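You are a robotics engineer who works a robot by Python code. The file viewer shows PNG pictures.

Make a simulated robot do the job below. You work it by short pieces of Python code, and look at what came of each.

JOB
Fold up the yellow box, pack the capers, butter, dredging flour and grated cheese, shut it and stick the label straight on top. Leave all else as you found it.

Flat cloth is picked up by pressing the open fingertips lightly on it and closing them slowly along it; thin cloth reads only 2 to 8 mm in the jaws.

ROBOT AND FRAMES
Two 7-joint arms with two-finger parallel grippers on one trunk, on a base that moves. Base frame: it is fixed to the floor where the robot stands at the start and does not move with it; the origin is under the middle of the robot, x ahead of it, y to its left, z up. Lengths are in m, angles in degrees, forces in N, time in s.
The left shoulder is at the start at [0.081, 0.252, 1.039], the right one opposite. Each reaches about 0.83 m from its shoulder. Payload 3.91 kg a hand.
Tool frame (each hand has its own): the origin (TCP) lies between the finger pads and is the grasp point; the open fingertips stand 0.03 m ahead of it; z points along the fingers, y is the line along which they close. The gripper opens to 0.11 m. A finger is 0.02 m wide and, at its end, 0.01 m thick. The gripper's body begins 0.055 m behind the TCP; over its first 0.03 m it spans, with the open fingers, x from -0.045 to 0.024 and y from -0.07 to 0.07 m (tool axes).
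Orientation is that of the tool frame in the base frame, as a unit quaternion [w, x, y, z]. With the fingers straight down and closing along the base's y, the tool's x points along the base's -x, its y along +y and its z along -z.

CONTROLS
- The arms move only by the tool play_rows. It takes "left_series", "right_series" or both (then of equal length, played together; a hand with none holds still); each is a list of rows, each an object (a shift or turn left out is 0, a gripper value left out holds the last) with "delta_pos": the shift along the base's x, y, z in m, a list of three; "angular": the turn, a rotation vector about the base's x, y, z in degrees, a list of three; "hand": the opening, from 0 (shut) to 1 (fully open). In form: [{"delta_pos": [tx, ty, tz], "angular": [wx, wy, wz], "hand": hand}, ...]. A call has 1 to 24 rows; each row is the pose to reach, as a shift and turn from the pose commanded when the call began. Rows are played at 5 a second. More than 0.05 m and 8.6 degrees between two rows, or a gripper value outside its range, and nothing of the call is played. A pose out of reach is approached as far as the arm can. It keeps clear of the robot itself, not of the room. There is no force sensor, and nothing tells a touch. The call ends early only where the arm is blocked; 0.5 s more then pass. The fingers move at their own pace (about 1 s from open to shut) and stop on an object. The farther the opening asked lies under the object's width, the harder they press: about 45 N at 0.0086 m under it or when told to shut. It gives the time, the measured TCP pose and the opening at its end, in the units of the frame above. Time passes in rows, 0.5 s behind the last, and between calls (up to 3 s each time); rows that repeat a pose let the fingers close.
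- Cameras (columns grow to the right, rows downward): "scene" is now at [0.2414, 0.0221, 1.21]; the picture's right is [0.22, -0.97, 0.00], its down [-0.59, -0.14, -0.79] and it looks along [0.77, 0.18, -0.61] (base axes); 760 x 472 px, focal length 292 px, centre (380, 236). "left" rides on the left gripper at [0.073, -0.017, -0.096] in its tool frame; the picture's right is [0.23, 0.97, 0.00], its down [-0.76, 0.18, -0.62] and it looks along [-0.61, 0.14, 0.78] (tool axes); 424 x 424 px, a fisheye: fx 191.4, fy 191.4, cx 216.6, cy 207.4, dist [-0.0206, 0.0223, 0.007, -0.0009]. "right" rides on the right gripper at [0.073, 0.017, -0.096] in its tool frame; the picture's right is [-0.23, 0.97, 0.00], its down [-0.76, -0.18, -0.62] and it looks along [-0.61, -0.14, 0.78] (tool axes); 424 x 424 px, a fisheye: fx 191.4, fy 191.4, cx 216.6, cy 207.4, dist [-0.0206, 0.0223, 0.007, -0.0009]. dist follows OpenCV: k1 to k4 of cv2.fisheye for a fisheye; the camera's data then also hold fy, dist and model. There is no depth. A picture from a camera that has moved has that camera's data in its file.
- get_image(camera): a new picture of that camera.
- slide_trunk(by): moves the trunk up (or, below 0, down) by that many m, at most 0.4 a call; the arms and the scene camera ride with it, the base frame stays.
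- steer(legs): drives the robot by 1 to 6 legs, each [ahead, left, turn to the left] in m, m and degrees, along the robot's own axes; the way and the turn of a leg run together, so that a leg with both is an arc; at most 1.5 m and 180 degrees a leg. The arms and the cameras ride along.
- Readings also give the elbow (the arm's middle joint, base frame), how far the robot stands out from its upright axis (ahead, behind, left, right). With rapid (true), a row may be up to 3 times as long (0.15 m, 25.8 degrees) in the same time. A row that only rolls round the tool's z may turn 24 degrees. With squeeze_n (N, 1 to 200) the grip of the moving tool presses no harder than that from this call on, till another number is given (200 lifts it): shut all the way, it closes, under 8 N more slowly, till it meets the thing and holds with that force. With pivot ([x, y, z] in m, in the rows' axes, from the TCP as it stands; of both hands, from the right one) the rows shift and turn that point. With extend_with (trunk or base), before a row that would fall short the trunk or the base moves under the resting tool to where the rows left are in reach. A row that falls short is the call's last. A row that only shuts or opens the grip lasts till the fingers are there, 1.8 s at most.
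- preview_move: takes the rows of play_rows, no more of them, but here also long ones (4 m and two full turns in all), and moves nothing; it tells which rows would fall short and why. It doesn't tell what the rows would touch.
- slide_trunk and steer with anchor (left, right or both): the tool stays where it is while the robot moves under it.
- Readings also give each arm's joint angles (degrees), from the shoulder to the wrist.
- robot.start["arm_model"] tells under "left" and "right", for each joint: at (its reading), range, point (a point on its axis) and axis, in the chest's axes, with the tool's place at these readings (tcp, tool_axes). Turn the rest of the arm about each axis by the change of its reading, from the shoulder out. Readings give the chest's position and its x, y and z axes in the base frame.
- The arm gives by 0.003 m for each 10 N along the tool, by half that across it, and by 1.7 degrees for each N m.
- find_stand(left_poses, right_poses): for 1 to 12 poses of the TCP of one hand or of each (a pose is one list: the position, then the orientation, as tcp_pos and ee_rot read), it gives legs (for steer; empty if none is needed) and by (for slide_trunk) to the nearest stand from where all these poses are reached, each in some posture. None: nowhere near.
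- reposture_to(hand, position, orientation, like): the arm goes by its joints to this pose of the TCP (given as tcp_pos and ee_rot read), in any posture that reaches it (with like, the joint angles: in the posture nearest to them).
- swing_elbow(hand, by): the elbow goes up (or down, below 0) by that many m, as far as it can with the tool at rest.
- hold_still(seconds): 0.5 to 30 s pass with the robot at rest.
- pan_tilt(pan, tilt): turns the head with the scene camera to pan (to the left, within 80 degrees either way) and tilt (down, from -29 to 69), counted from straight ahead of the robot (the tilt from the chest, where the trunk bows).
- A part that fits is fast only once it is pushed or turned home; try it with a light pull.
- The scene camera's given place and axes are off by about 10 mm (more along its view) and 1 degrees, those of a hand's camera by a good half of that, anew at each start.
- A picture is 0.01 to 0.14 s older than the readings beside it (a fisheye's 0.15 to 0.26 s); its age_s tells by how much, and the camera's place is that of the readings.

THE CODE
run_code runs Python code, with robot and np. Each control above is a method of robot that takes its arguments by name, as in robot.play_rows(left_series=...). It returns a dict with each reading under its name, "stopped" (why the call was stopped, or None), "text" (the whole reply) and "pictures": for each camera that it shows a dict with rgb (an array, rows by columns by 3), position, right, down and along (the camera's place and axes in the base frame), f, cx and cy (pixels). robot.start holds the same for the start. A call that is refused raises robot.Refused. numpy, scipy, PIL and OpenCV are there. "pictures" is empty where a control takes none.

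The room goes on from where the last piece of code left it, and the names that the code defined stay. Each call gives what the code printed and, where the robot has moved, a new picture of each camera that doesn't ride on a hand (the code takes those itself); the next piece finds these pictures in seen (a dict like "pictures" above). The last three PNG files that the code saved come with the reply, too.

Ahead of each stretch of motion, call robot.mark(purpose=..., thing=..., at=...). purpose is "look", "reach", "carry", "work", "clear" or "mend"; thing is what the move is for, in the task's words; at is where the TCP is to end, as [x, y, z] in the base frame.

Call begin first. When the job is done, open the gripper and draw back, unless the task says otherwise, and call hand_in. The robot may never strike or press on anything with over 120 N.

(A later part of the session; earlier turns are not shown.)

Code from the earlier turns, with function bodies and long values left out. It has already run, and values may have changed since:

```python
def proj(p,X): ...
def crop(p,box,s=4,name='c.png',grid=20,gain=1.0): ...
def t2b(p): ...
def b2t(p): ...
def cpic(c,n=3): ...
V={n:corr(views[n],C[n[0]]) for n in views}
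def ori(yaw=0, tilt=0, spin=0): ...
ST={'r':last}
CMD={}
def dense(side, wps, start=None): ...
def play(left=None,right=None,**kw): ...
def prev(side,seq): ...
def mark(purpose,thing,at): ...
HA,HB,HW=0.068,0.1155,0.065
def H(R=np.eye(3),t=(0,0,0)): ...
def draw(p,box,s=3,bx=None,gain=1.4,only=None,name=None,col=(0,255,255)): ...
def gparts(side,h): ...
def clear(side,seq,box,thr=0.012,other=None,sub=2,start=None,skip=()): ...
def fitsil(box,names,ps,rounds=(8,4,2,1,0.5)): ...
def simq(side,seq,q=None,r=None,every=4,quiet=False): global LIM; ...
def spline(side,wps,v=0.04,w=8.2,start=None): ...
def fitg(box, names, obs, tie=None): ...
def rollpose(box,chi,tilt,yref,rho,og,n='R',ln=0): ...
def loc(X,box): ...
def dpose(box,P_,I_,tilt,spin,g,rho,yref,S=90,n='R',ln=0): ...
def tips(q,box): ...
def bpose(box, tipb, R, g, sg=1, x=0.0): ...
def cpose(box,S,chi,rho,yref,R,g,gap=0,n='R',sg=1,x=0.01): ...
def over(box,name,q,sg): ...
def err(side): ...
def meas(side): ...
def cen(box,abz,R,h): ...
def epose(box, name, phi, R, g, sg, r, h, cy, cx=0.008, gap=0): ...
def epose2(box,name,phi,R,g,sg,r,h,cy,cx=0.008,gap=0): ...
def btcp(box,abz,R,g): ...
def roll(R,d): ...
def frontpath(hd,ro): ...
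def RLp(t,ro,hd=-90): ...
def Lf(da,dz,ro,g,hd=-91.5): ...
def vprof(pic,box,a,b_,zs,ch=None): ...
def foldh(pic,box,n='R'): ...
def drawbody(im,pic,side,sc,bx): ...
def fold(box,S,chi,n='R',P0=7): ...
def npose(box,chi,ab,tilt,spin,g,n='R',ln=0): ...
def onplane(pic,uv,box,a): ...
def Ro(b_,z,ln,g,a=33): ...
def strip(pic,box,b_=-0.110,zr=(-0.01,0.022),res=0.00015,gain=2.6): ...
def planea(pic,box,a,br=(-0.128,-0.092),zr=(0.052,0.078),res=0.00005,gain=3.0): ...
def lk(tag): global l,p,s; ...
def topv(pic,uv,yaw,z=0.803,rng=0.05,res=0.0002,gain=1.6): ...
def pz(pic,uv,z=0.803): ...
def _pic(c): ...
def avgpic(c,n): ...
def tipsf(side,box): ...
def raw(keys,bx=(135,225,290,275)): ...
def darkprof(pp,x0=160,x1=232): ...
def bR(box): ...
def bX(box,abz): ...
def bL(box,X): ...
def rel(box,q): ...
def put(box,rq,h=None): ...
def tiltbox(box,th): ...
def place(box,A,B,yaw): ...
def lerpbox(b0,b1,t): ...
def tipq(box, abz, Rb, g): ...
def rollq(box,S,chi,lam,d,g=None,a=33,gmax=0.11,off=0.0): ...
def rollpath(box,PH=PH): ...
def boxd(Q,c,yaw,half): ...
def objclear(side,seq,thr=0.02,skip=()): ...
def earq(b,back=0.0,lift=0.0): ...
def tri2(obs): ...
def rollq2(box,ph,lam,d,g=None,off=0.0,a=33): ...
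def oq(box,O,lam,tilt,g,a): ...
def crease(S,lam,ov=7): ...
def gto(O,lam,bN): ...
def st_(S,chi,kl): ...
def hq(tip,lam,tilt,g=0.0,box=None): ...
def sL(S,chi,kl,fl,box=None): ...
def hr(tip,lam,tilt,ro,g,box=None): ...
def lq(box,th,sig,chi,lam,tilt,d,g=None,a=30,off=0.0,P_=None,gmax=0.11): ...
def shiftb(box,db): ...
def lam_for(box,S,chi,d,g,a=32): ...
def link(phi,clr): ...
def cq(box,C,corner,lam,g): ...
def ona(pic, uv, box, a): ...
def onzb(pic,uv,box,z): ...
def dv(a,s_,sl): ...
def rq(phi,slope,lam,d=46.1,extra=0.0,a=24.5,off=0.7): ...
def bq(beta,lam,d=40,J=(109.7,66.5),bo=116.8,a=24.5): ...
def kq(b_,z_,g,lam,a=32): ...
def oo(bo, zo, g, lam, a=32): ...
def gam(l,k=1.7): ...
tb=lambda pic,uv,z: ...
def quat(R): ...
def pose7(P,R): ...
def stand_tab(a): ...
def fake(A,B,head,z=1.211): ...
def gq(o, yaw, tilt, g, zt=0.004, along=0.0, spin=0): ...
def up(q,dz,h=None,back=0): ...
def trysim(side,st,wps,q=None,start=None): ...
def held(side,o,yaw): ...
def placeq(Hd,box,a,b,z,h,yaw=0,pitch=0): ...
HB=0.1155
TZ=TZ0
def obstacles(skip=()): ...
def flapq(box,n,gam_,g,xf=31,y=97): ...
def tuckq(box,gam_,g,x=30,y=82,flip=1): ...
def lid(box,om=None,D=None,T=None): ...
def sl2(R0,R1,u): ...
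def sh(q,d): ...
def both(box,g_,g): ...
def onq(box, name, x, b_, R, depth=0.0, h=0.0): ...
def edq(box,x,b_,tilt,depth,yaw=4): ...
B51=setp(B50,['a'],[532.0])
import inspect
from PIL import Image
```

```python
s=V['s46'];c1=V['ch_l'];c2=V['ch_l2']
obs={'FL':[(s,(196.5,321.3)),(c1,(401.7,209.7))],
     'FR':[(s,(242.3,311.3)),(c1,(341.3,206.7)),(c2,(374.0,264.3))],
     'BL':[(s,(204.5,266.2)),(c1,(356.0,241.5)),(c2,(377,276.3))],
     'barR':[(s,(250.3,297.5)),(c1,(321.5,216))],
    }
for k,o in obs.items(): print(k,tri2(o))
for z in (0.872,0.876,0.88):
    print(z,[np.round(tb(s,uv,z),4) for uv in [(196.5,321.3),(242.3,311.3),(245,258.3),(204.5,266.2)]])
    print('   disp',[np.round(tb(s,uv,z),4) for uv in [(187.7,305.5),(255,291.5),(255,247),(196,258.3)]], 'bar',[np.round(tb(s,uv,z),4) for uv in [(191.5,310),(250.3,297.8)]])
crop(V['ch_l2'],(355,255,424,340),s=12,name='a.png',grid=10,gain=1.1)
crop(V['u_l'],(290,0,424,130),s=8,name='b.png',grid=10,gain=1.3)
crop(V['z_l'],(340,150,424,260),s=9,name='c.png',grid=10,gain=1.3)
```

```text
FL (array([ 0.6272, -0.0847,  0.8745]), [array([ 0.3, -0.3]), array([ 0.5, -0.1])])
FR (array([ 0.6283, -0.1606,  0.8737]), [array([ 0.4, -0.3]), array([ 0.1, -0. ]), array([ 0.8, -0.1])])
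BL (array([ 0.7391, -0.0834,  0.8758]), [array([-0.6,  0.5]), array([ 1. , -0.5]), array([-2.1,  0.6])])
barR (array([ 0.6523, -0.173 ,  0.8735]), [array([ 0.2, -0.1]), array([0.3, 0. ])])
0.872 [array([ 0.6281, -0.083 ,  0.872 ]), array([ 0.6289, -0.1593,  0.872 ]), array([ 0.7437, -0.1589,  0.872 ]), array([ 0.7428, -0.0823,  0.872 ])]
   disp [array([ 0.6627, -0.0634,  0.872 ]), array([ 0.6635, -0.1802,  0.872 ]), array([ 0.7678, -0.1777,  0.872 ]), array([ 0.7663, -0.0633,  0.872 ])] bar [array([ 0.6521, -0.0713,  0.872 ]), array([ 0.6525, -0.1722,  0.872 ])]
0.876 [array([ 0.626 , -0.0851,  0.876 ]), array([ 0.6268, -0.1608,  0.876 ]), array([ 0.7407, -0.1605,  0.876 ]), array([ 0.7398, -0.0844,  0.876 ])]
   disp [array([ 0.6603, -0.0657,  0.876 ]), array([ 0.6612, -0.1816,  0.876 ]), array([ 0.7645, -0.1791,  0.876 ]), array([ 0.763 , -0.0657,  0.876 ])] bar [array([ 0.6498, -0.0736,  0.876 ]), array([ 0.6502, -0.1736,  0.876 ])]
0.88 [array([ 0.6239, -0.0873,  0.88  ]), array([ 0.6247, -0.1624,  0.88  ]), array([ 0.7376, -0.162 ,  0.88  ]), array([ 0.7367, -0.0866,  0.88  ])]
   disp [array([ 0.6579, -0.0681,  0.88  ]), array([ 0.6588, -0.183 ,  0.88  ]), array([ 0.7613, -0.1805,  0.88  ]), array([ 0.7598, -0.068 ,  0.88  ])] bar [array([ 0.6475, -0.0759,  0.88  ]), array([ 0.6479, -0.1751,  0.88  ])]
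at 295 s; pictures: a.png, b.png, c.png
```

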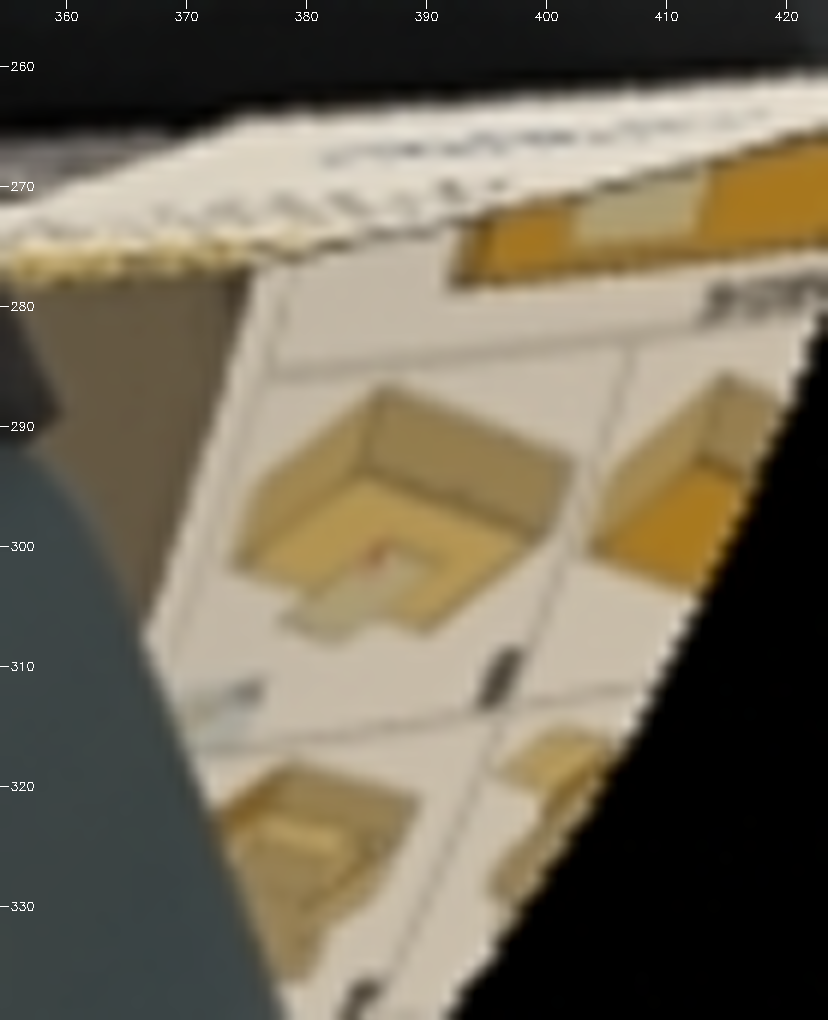

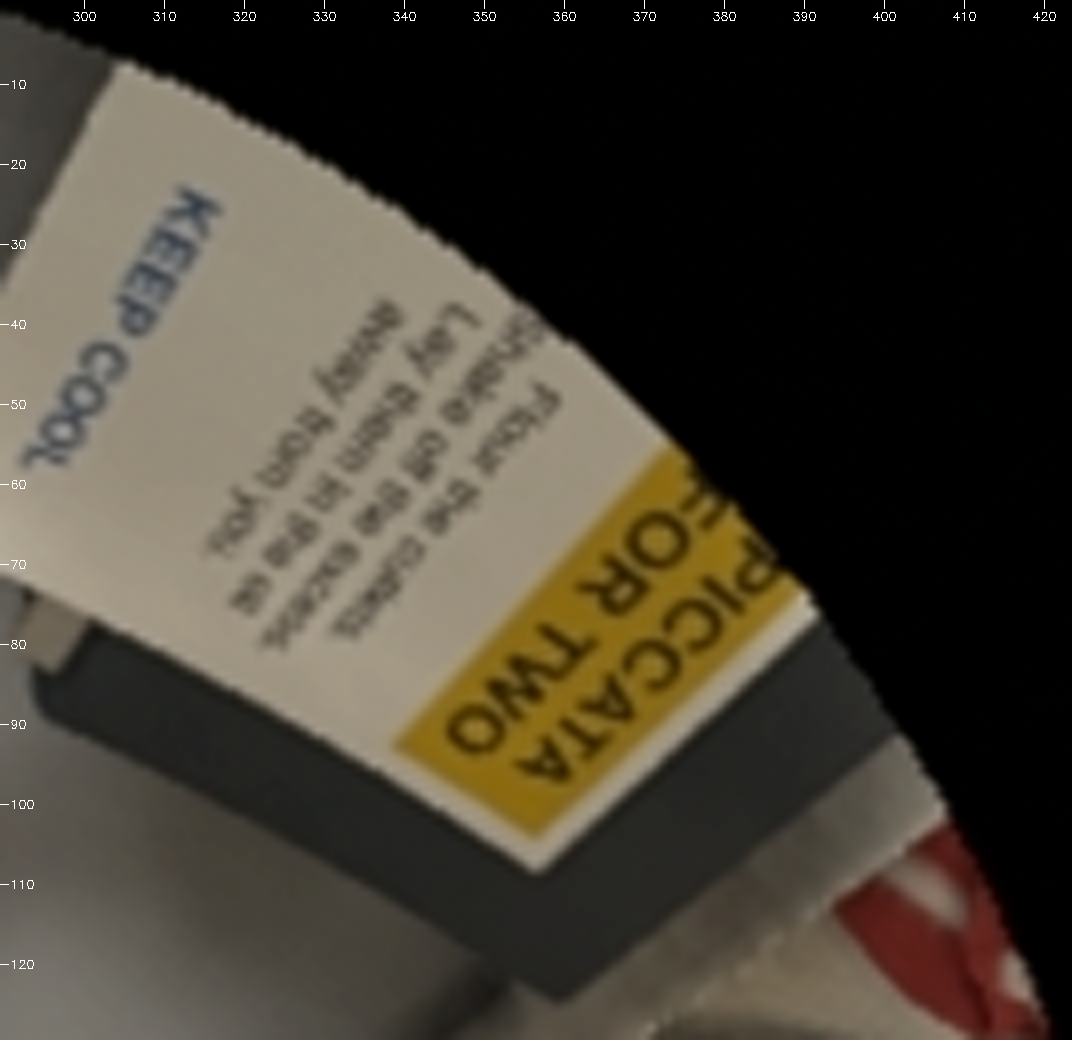

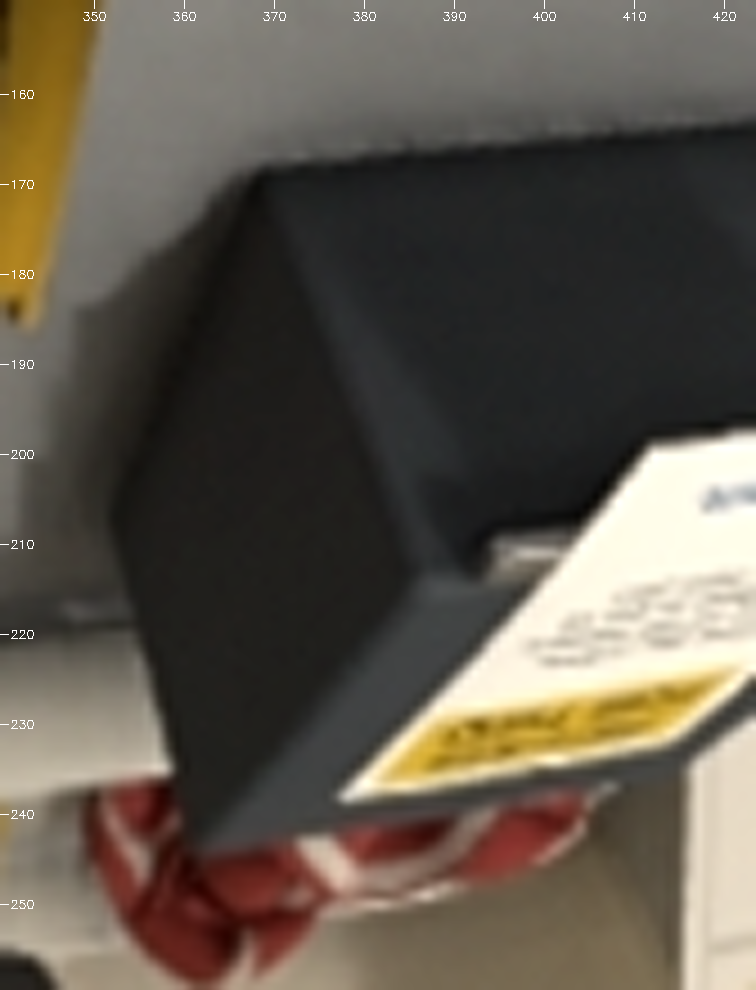

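```python
print(HA,HB,HW,H,TZ)
for sp in (90,-90):
    R=ori(0,80,sp); print(sp,np.round(R,2) if isinstance(R,np.ndarray) else np.round(R.as_matrix(),2))
print(CMD['left'], ST)
import dis
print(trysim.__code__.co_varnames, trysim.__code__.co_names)
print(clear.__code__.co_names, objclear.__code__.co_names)
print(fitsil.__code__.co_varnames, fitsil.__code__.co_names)
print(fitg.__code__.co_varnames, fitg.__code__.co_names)
```

```text
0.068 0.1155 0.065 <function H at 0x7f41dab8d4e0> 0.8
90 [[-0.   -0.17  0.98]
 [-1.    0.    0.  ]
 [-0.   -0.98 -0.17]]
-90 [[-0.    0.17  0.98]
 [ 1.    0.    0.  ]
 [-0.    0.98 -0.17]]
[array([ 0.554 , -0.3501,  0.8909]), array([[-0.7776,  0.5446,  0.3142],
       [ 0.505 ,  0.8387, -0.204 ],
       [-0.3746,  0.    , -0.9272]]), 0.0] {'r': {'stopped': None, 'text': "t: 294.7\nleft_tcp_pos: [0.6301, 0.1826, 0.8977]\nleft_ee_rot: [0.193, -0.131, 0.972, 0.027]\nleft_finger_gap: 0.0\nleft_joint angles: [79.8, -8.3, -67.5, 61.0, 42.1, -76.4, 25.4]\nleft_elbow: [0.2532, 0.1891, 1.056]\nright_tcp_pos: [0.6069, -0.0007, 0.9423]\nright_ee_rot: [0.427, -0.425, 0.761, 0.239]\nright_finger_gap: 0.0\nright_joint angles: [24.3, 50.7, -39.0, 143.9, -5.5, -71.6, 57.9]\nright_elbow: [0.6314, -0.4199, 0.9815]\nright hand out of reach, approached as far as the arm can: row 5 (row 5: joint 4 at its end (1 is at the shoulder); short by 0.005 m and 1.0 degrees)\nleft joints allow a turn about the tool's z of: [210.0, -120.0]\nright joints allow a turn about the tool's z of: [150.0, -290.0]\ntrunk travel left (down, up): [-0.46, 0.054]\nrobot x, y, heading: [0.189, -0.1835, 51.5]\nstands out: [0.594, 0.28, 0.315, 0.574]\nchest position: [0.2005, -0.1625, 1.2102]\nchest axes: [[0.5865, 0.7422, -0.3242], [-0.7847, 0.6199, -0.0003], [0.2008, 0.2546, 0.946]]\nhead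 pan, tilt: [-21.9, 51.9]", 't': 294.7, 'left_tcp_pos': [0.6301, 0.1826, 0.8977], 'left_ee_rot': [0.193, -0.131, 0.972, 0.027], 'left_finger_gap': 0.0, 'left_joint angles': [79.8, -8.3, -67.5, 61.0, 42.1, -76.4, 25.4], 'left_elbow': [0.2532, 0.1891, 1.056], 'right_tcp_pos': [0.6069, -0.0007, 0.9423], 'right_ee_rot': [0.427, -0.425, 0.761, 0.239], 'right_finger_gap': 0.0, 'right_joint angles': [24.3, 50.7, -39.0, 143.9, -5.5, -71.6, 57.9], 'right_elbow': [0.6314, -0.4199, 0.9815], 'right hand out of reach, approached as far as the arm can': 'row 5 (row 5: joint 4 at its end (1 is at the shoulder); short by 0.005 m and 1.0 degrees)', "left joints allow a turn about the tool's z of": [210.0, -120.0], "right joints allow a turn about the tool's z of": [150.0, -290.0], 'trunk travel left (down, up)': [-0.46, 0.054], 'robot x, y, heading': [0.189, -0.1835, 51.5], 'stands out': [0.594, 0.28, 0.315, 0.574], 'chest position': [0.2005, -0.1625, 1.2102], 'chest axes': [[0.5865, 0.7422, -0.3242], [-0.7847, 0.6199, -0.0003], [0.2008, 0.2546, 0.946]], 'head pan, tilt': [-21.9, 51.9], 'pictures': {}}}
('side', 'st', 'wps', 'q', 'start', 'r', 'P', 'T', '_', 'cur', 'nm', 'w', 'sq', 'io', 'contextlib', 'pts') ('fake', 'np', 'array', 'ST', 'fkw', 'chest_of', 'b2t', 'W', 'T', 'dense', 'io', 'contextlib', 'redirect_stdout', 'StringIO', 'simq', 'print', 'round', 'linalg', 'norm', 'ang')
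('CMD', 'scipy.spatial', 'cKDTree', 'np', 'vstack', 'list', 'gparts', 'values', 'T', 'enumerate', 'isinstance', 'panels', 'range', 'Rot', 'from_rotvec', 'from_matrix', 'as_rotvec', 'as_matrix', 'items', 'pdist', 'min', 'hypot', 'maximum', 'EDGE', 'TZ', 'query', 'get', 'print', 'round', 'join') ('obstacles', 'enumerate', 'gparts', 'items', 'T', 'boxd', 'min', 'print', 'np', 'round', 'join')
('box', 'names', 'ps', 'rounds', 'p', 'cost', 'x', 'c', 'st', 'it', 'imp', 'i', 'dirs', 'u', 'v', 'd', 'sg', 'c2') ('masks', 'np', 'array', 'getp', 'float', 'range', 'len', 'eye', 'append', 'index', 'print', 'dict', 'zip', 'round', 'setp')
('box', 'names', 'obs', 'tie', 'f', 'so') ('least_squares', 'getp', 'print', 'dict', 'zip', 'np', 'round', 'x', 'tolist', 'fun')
at 295 s; pictures: none, as the robot has not moved
```

```python
LAB=dict(front=0.6275,back=0.7413,B=-0.1223,z=0.8746)
def lq(tipA,B,z,pitch,sp,h,yaw=0):
    R=ori(yaw,90-pitch,sp); return (np.array([tipA,B,z])-0.03*R[:,2],R,h)
RL=CMD['left'][1]
for sp in (90,-90):
    print('spin',sp)
    q1=(np.array([0.548,-0.34,0.94]),RL,0.0)
    q2=lq(0.60,LAB['B'],0.885,12,sp,0.3)
    qm=(np.array([0.55,-0.20,0.97]),sl2(RL,q2[1],0.6),0.15)
    q3=lq(0.645,LAB['B'],0.875,10,sp,0.3)
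    q4=lq(0.645,LAB['B'],0.95,18,sp,0)
    q5=lq(0.49,-0.371,0.95,18,sp,0)
    q6=lq(0.49,-0.371,0.885,12,sp,0)
    seq=dense('left',[q1,qm,q2,q3,q4,q5,q6])
    print(len(seq))
    r=simq('left',seq,every=3)
```

```text
spin 90
33
2 [ 0.548 -0.326  0.943] [ 80.  -2. -64.  75.  42. -81.  33.] elbow [ 0.31 -0.02  1.05] wrist [ 0.48 -0.28  1.11] 
5 [ 0.549 -0.284  0.952] [ 71.   8. -58.  90.  34. -75.  51.] elbow [0.29 0.03 1.01] wrist [ 0.45 -0.21  1.1 ] 
8 [ 0.549 -0.242  0.961] [ 61.  14. -51. 101.  23. -68.  67.] elbow [0.25 0.06 0.97] wrist [ 0.42 -0.17  1.08] 
11 [ 0.55 -0.2   0.97] [ 51.  15. -43. 108.  10. -62.  83.] elbow [0.2  0.07 0.94] wrist [ 0.4  -0.13  1.06] 
14 [ 0.559 -0.167  0.936] [ 38.  11. -35. 105.  -7. -49.  98.] elbow [0.15 0.05 0.9 ] wrist [ 0.39 -0.12  1.  ] 
17 [ 0.568 -0.133  0.902] [ 29.  -0. -23.  99. -26. -36. 114.] elbow [ 0.1  -0.01  0.88] wrist [ 0.38 -0.12  0.95] 
20 [ 0.615 -0.122  0.88 ] [ 33.  -8. -15.  83. -37. -23. 123.] elbow [ 0.13 -0.05  0.89] wrist [ 0.43 -0.12  0.91] 
23 [ 0.597 -0.153  0.959] [ 38.  -6. -23.  98. -25. -51. 116.] elbow [ 0.15 -0.05  0.9 ] wrist [ 0.42 -0.15  1.02] 
26 [ 0.539 -0.247  0.959] [ 30. -17. -32. 100. -42. -53. 121.] elbow [ 0.11 -0.11  0.9 ] wrist [ 0.36 -0.25  1.02] 
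29 [ 0.481 -0.34   0.959] [ 26. -23. -44.  95. -58. -58. 132.] elbow [ 0.08 -0.15  0.91] wrist [ 0.3  -0.34  1.02] 
32 [ 0.461 -0.371  0.891] [ 27. -18. -54.  81. -71. -56. 158.] elbow [ 0.09 -0.13  0.9 ] wrist [ 0.27 -0.37  0.93] 
spin -90
28
2 [ 0.548 -0.32   0.944] [ 83.  -2. -68.  74.  41. -84.  26.] elbow [ 0.32 -0.03  1.07] wrist [ 0.47 -0.29  1.12] 
5 [ 0.549 -0.26   0.957] [ 85.   8. -77.  89.  31. -86.  22.] elbow [0.32 0.03 1.08] wrist [ 0.43 -0.26  1.11] 
8 [ 0.55 -0.2   0.97] [ 88.  18. -86. 102.  17. -85.  18.] elbow [0.32 0.09 1.09] wrist [ 0.4  -0.21  1.08] 
11 [ 0.562 -0.153  0.923] [ 86.  25. -99. 101.  -5. -76.  18.] elbow [0.3  0.12 1.07] wrist [ 0.39 -0.16  0.99] 
14 [ 0.593 -0.122  0.886] [  83.   25. -105.   90.  -23.  -68.   22.] elbow [0.29 0.13 1.06] wrist [ 0.41 -0.12  0.92] 
17 [ 0.616 -0.122  0.959] [  93.   28. -101.   96.   -4.  -65.   10.] elbow [0.3  0.14 1.11] wrist [ 0.44 -0.12  1.02] 
20 [ 0.558 -0.216  0.959] [  90.   17. -101.  100.   -4.  -81.   10.] elbow [0.32 0.08 1.09] wrist [ 0.38 -0.22  1.02] 
23 [ 0.5   -0.309  0.959] [  87.    2. -101.   97.   -5.  -93.   10.] elbow [ 0.32 -0.01  1.07] wrist [ 0.32 -0.31  1.02] 
26 [ 0.461 -0.371  0.925] [  82.   -9. -106.   87.  -10.  -97.   14.] elbow [ 0.3  -0.07  1.05] wrist [ 0.28 -0.37  0.97] 
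27 [ 0.461 -0.371  0.891] [  79.  -11. -110.   81.  -15.  -95.   18.] elbow [ 0.29 -0.08  1.03] wrist [ 0.27 -0.37  0.93]
at 295 s; pictures: none, as the robot has not moved
```

```python
import copy
B52=copy.deepcopy(B51); B52['c']=np.array([0.530,-0.371,0.8015]); B52['yaw']=0.0; B52['ang']['K']=90; lid(B52,90,90,90)
print(B52)
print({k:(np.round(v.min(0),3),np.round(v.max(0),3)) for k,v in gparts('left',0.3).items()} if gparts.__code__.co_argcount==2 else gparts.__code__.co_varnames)
try:
    print(obstacles())
except Exception as e: print(e, obstacles)
sp=-90
for pitch in (10,14):
  for dB in (0,-0.008):
    q2=lq(0.60,LAB['B']+dB,0.883,pitch,sp,0.3); q3=lq(0.645,LAB['B']+dB,0.875,pitch,sp,0.3)
    print('pitch',pitch,dB)
    objclear('left',[q2,q3],thr=0.04)
    clear('left',[q3],B52,thr=0.04,start=q2)
```

```text
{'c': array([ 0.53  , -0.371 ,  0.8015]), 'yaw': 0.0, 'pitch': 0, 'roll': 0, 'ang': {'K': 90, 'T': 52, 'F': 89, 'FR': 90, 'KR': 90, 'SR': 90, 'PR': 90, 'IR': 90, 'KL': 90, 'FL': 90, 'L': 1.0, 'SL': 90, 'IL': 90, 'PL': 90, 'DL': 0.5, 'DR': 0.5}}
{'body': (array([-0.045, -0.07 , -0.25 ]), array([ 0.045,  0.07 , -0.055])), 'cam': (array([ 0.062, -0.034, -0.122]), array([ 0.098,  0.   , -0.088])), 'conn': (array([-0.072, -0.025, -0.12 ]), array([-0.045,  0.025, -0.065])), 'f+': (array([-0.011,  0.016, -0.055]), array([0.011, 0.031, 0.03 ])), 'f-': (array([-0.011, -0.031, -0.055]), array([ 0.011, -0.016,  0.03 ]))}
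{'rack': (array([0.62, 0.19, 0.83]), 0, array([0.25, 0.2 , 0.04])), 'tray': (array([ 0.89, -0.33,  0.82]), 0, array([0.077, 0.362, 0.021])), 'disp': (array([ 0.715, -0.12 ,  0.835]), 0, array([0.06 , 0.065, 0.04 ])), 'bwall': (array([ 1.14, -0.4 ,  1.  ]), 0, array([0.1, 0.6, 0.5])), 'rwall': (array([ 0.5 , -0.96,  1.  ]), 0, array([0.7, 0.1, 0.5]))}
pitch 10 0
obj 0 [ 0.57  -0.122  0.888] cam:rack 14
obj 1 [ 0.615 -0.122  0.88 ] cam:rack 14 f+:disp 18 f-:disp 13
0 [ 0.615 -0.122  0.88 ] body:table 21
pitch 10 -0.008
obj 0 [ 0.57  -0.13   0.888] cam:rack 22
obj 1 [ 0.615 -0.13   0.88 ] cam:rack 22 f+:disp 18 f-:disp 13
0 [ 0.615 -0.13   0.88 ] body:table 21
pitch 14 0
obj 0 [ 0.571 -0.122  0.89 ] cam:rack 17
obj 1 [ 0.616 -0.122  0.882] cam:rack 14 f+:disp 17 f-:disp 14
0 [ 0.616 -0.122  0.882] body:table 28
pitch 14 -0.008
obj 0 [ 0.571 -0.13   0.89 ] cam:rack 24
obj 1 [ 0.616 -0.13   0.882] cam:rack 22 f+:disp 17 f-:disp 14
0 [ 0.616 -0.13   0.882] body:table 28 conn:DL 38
at 295 s; pictures: none, as the robot has not moved
```

```python
B52=lid(B52,90,90,90); print(B52['ang'])
sp=-90
q2=lq(0.598,LAB['B']-0.003,0.880,10,sp,0.3)
qa=(np.array([0.554,-0.350,0.912]),RL,0.0)
qb=(np.array([0.550,-0.328,0.946]),sl2(RL,q2[1],0.08),0.0)
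mark('clear','yellow box lid',qb[0])
r=play(left=[qa,qb])
V['z2_s']=cpic('scene',3); V['z2_l']=cpic('left',3); V['z2_r']=cpic('right',3)
crop(V['z2_s'],(280,170,440,310),s=7,name='a.png',grid=20,gain=1.5)
Image.fromarray(gam(V['z2_l'],1.3)['rgb']).resize((848,848),Image.LANCZOS).save('b.png')
crop(V['z2_r'],(140,40,380,170),s=6,name='c.png',grid=20,gain=2.0)
```

```text
{'K': 90, 'T': 90, 'F': 89, 'FR': 90, 'KR': 90, 'SR': 90, 'PR': 90, 'IR': 90, 'KL': 90, 'FL': 90, 'L': 90, 'SL': 90, 'IL': 90, 'PL': 90, 'DL': 90, 'DR': 90}
left tcp [ 0.5476 -0.3295  0.9484] err mm [-2.4 -1.5  2.4] deg [-0.  -0.  -0.2] gap 0.0 q [82.8, -3.7, -67.7, 72.8, 40.7, -84.6, 26.4] elbow [ 0.319 -0.038  1.069]
t 295.7 stopped None out [0.586, 0.28, 0.311, 0.575] chest [ 0.012 -0.258  1.21 ]
at 296 s; pictures: scene, a.png, b.png, c.png
```

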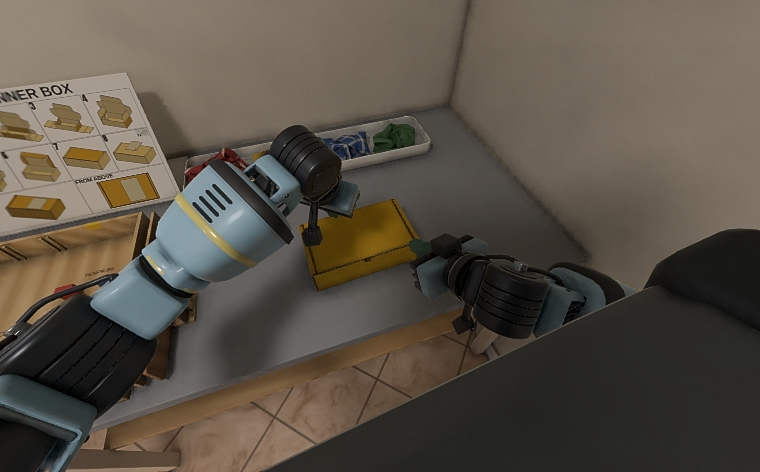

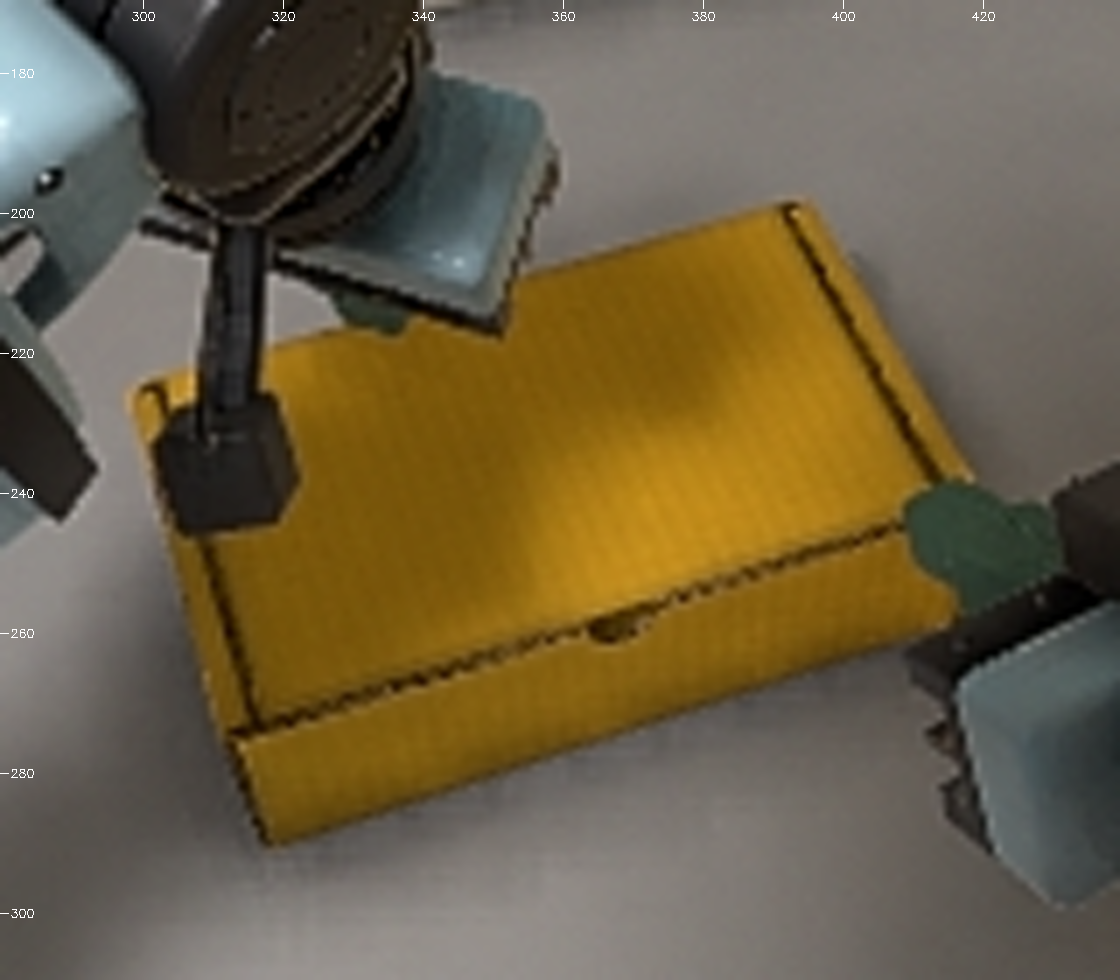

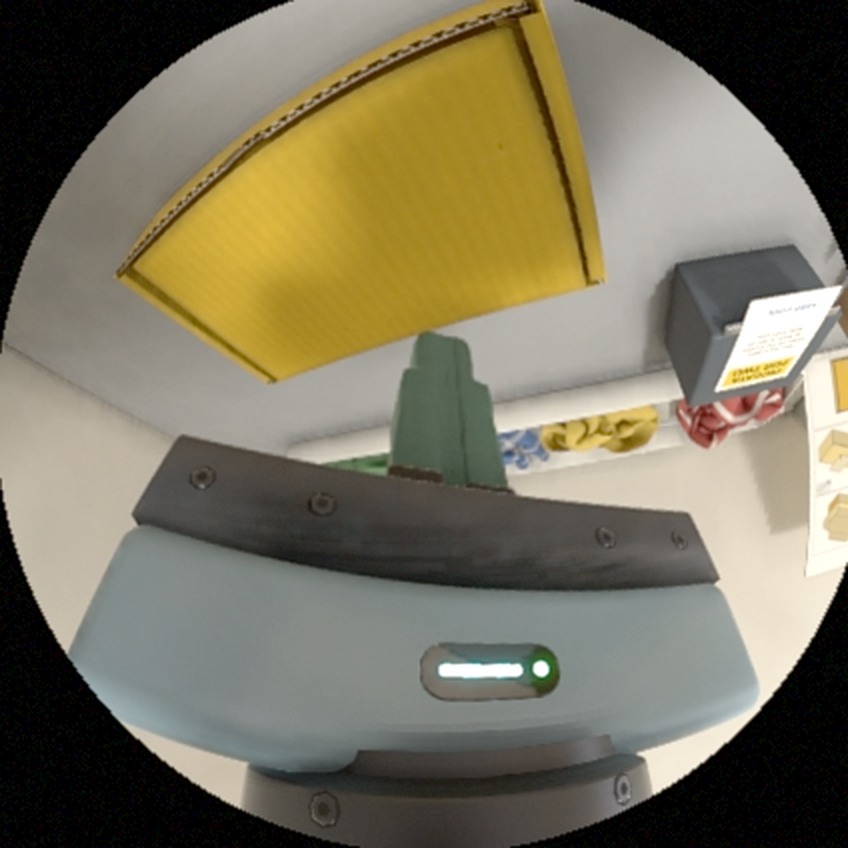

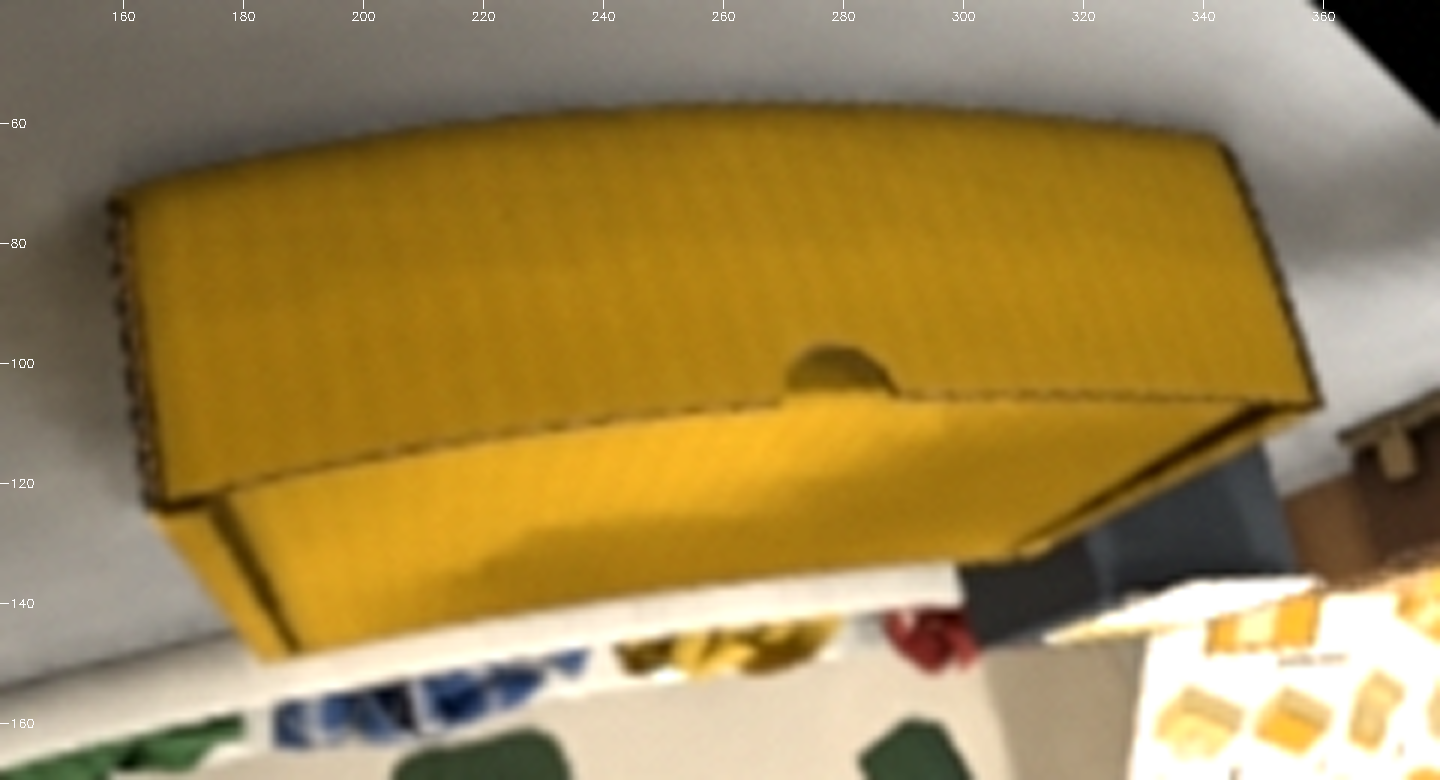

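```python
def big(p,box,s,g):
    x0,y0,x1,y1=box
    return Image.fromarray(np.clip(p['rgb'][y0:y1,x0:x1]*g,0,255).astype(np.uint8)).resize(((x1-x0)*s,(y1-y0)*s),Image.BICUBIC)
a=big(V['z_r'],(150,90,370,160),7,2.0); b=big(V['z2_r'],(150,90,370,160),7,2.0)
im=Image.new('RGB',(a.width,a.height*2)); im.paste(a,(0,0)); im.paste(b,(0,a.height)); im.save('a.png')
crop(V['z2_l'],(40,0,320,200),s=5,name='b.png',grid=20,gain=1.3)
draw(V['z2_s'],(280,170,440,310),s=7,bx=B52,name='c.png')
```

```text
Traceback (most recent call last):
  File "code294", line 7, in <module>
    draw(V['z2_s'],(280,170,440,310),s=7,bx=B52,name='c.png')
    ~~~~^^^^^^^^^^^^^^^^^^^^^^^^^^^^^^^^^^^^^^^^^^^^^^^^^^^^^
  File "code25", line 28, in draw
    h,w=p['rgb'].shape[:2]; x0,y0,x1,y1=bx or (0,0,w,h)
                            ^^^^^^^^^^^
ValueError: too many values to unpack (expected 4)
at 296 s; pictures: a.png, b.png
```

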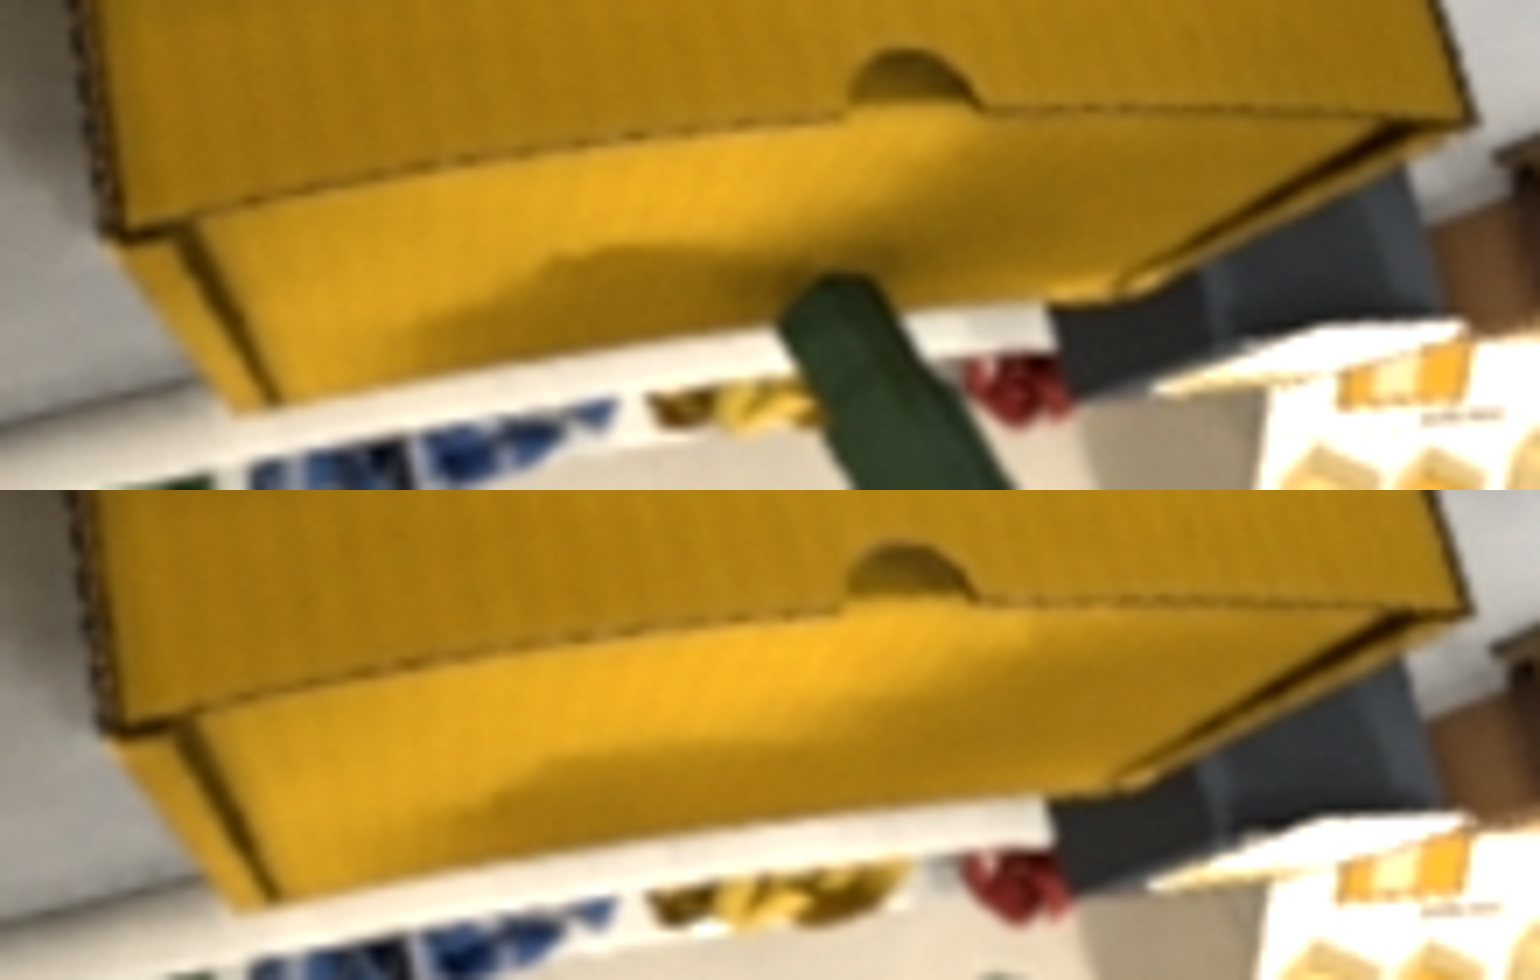

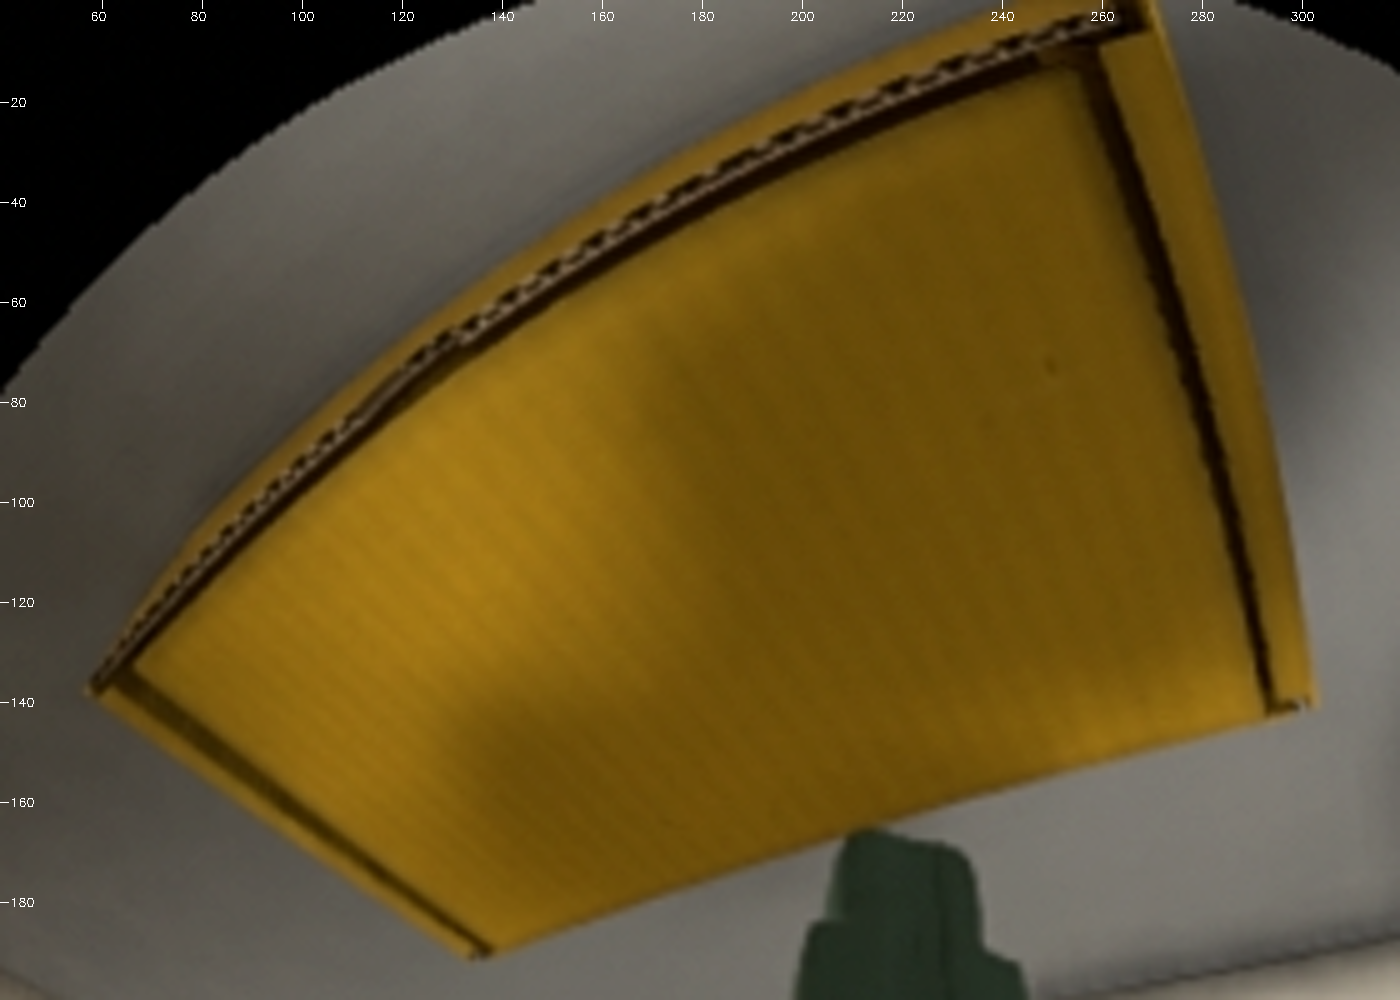

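```python
s=V['z2_s'];l=V['z2_l'];r_=V['z2_r']
obs={'FLtop':[(s,(311.8,274.6)),(l,(268.5,3.5)),(r_,(359.8,106.7))],
     'FRtop':[(l,(56.8,137.5)),(r_,(163.8,124.2))],
     'BRtop':[(s,(395,198.3)),(l,(133,191)),(r_,(183.2,149.3))],
     'BLtop':[(s,(298,225.7)),(l,(303,140.6))],
     'lidFL':[(s,(317.5,272.3)),(l,(254.5,12.5)),(r_,(346.5,107.5))],
     'lidFR':[(l,(66.5,132.5)),(r_,(177.5,121.7))],
     'lidBL':[(s,(302.8,224.6)),(l,(292,142.5))],
     'lidBR':[(s,(390.5,199)),(l,(138.5,189.5)),(r_,(189.7,147.8))]}
for k,o in obs.items(): print(k,tri2(o))
B53=fitsil(B52,['a','b','yaw'],[s,l,r_])
draw(s,B53,s=7,bx=(280,170,440,310),name='a.png')
draw(l,B53,s=4,bx=(40,0,320,200),name='b.png')
```

```text
FLtop (array([ 0.4629, -0.2581,  0.865 ]), [array([-0.3, -0.2]), array([-0.9, -0.1]), array([ 0.1, -0.2])])
FRtop (array([ 0.4676, -0.4923,  0.8651]), [array([-0.5,  1.3]), array([ 0.6, -1.5])])
BRtop (array([ 0.6031, -0.4882,  0.8644]), [array([ 0.4, -0.2]), array([-0.1,  0.5]), array([ 0.7, -0.8])])
BLtop (array([ 0.58  , -0.2559,  0.8822]), [array([ 0.1, -0.3]), array([ 0.3, -0.6])])
lidFL (array([ 0.4686, -0.2705,  0.8623]), [array([-0.1, -1.4]), array([-3.4,  3.7]), array([ 3.6, -1.9])])
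lidFR (array([ 0.4731, -0.4786,  0.8627]), [array([-0.9,  2.2]), array([ 1.1, -2.4])])
lidBL (array([ 0.5814, -0.2662,  0.8802]), [array([ 0.2, -0.3]), array([ 0.5, -0.7])])
lidBR (array([ 0.6045, -0.4774,  0.864 ]), [array([ 0.5, -0.1]), array([0. , 0.5]), array([ 0.6, -0.6])])
{'a': 531.5, 'b': -372.0, 'yaw': 0.9} cost 13600
at 296 s; pictures: a.png, b.png
```

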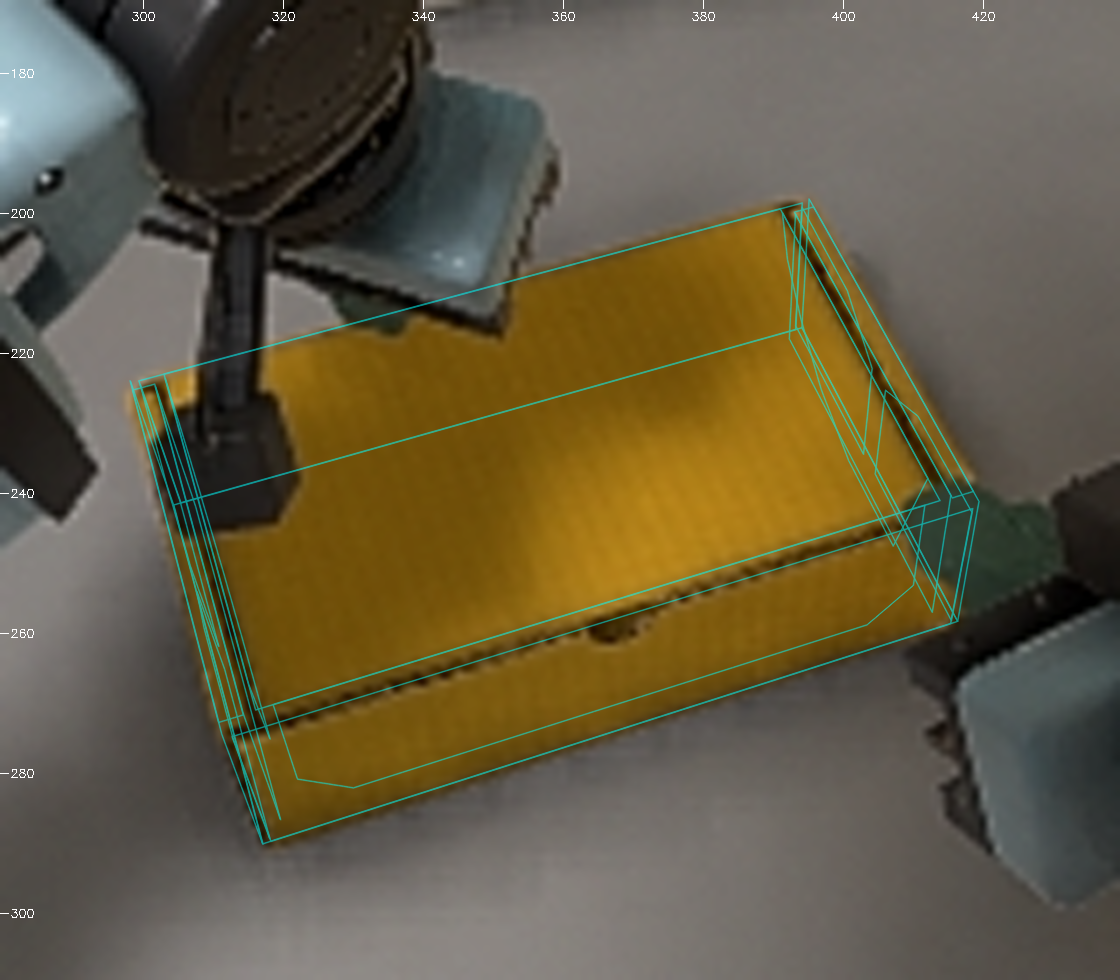

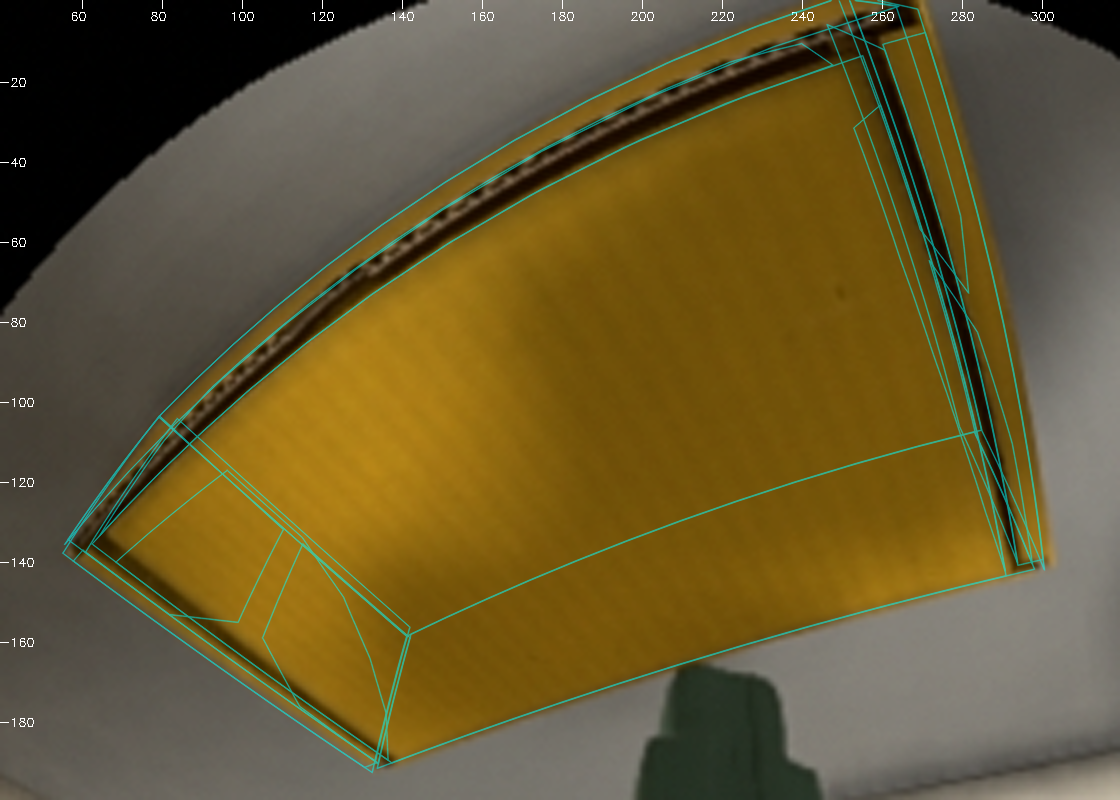

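```python
B53=copy.deepcopy(B52); B53['c']=np.array([0.533,-0.3728,0.8015]); B53['yaw']=1.2
sp=-90; PIT=10
q3=lq(0.644,-0.1235,0.875,PIT,sp,0.28)
q2=lq(0.606,-0.1245,0.880,PIT,sp,0.28)
R0=CMD['left'][1]
qm=(np.array([0.543,-0.215,0.955]),sl2(R0,q2[1],0.52),0.14)
qn=(np.array([0.548,-0.142,0.912]),sl2(R0,q2[1],0.90),0.26)
sL=spline('left',[qm,qn,q2,q3],v=0.035)
RRp=ori(60,15,0)
qR=(np.array([0.545,-0.485,0.945]),RRp,0.0)
sR=spline('right',[qR],v=0.02,w=5)
print(len(sL),len(sR))
n=max(len(sL),len(sR)); 
sR2=sR+[sR[-1]]*(n-len(sR))
clear('left',sL,B53,thr=0.025,other=sR2)
objclear('left',sL,thr=0.02)
clear('right',sR,B53,thr=0.025)
simq('left',sL,every=3); simq('right',sR,every=3)
prev('left',sL); prev('right',sR)
```

```text
12 14
Traceback (most recent call last):
  File "code296", line 15, in <module>
    clear('left',sL,B53,thr=0.025,other=sR2)
    ~~~~~^^^^^^^^^^^^^^^^^^^^^^^^^^^^^^^^^^^
  File "code25", line 61, in clear
    if other: os_='left' if side=='right' else 'right'; tree=cKDTree(np.vstack(list(gparts(os_,other[2]).values()))@other[1].T+other[0])
                                                                                    ~~~~~~^^^^^^^^^^^^^^
  File "code25", line 48, in gparts
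    g=h*0.055; f=_G['f']
      ~^~~~~~
TypeError: can't multiply sequence by non-int of type 'float'
at 296 s; pictures: none, as the robot has not moved
```

```python
sR=spline('right',[qR],v=0.02,w=6)
print(len(sL),len(sR))
clear('left',sL,B53,thr=0.025,other=sR[3])
objclear('left',sL,thr=0.02)
clear('right',sR,B53,thr=0.025,other=sL[2])
simq('left',sL,every=3); simq('right',sR,every=3)
prev('left',sL); prev('right',sR)
```

```text
12 11
10 [ 0.581 -0.124  0.884] body:table 25
11 [ 0.614 -0.124  0.88 ] body:table 21
obj 10 [ 0.581 -0.124  0.884] cam:rack 16
obj 11 [ 0.614 -0.124  0.88 ] cam:rack 15 f+:disp 17 f-:disp 14
2 [ 0.544 -0.265  0.954] [ 84.   8. -77.  90.  29. -87.  24.] elbow [0.32 0.03 1.07] wrist [ 0.43 -0.26  1.1 ] 
5 [ 0.543 -0.205  0.954] [ 86.  18. -88. 102.  13. -86.  20.] elbow [0.31 0.08 1.08] wrist [ 0.39 -0.22  1.06] 
8 [ 0.547 -0.15   0.92 ] [  85.   26. -101.  104.  -10.  -79.   20.] elbow [0.29 0.13 1.07] wrist [ 0.37 -0.16  0.98] 
11 [ 0.614 -0.124  0.88 ] [  84.   23. -107.   84.  -24.  -65.   25.] elbow [0.3  0.11 1.06] wrist [ 0.43 -0.12  0.91] 
2 [ 0.44  -0.467  0.945] [ 39.  57. -40. 136.  25. -68.  41.] elbow [ 0.15 -0.77  1.03] wrist [ 0.31 -0.51  1.08] 
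5 [ 0.479 -0.474  0.945] [ 54.  56. -44. 123.  50. -71.  18.] elbow [ 0.19 -0.76  1.05] wrist [ 0.39 -0.53  1.1 ] 
8 [ 0.519 -0.48   0.945] [ 67.  49. -48. 107.  65. -81.  -4.] elbow [ 0.24 -0.74  1.06] wrist [ 0.47 -0.53  1.12] 
10 [ 0.545 -0.485  0.945] [ 74.  43. -52.  93.  70. -89. -18.] elbow [ 0.28 -0.71  1.07] wrist [ 0.52 -0.53  1.13] 
elbow most right -0.773
every row is in reach
every row is in reach
at 296 s; pictures: scene
```

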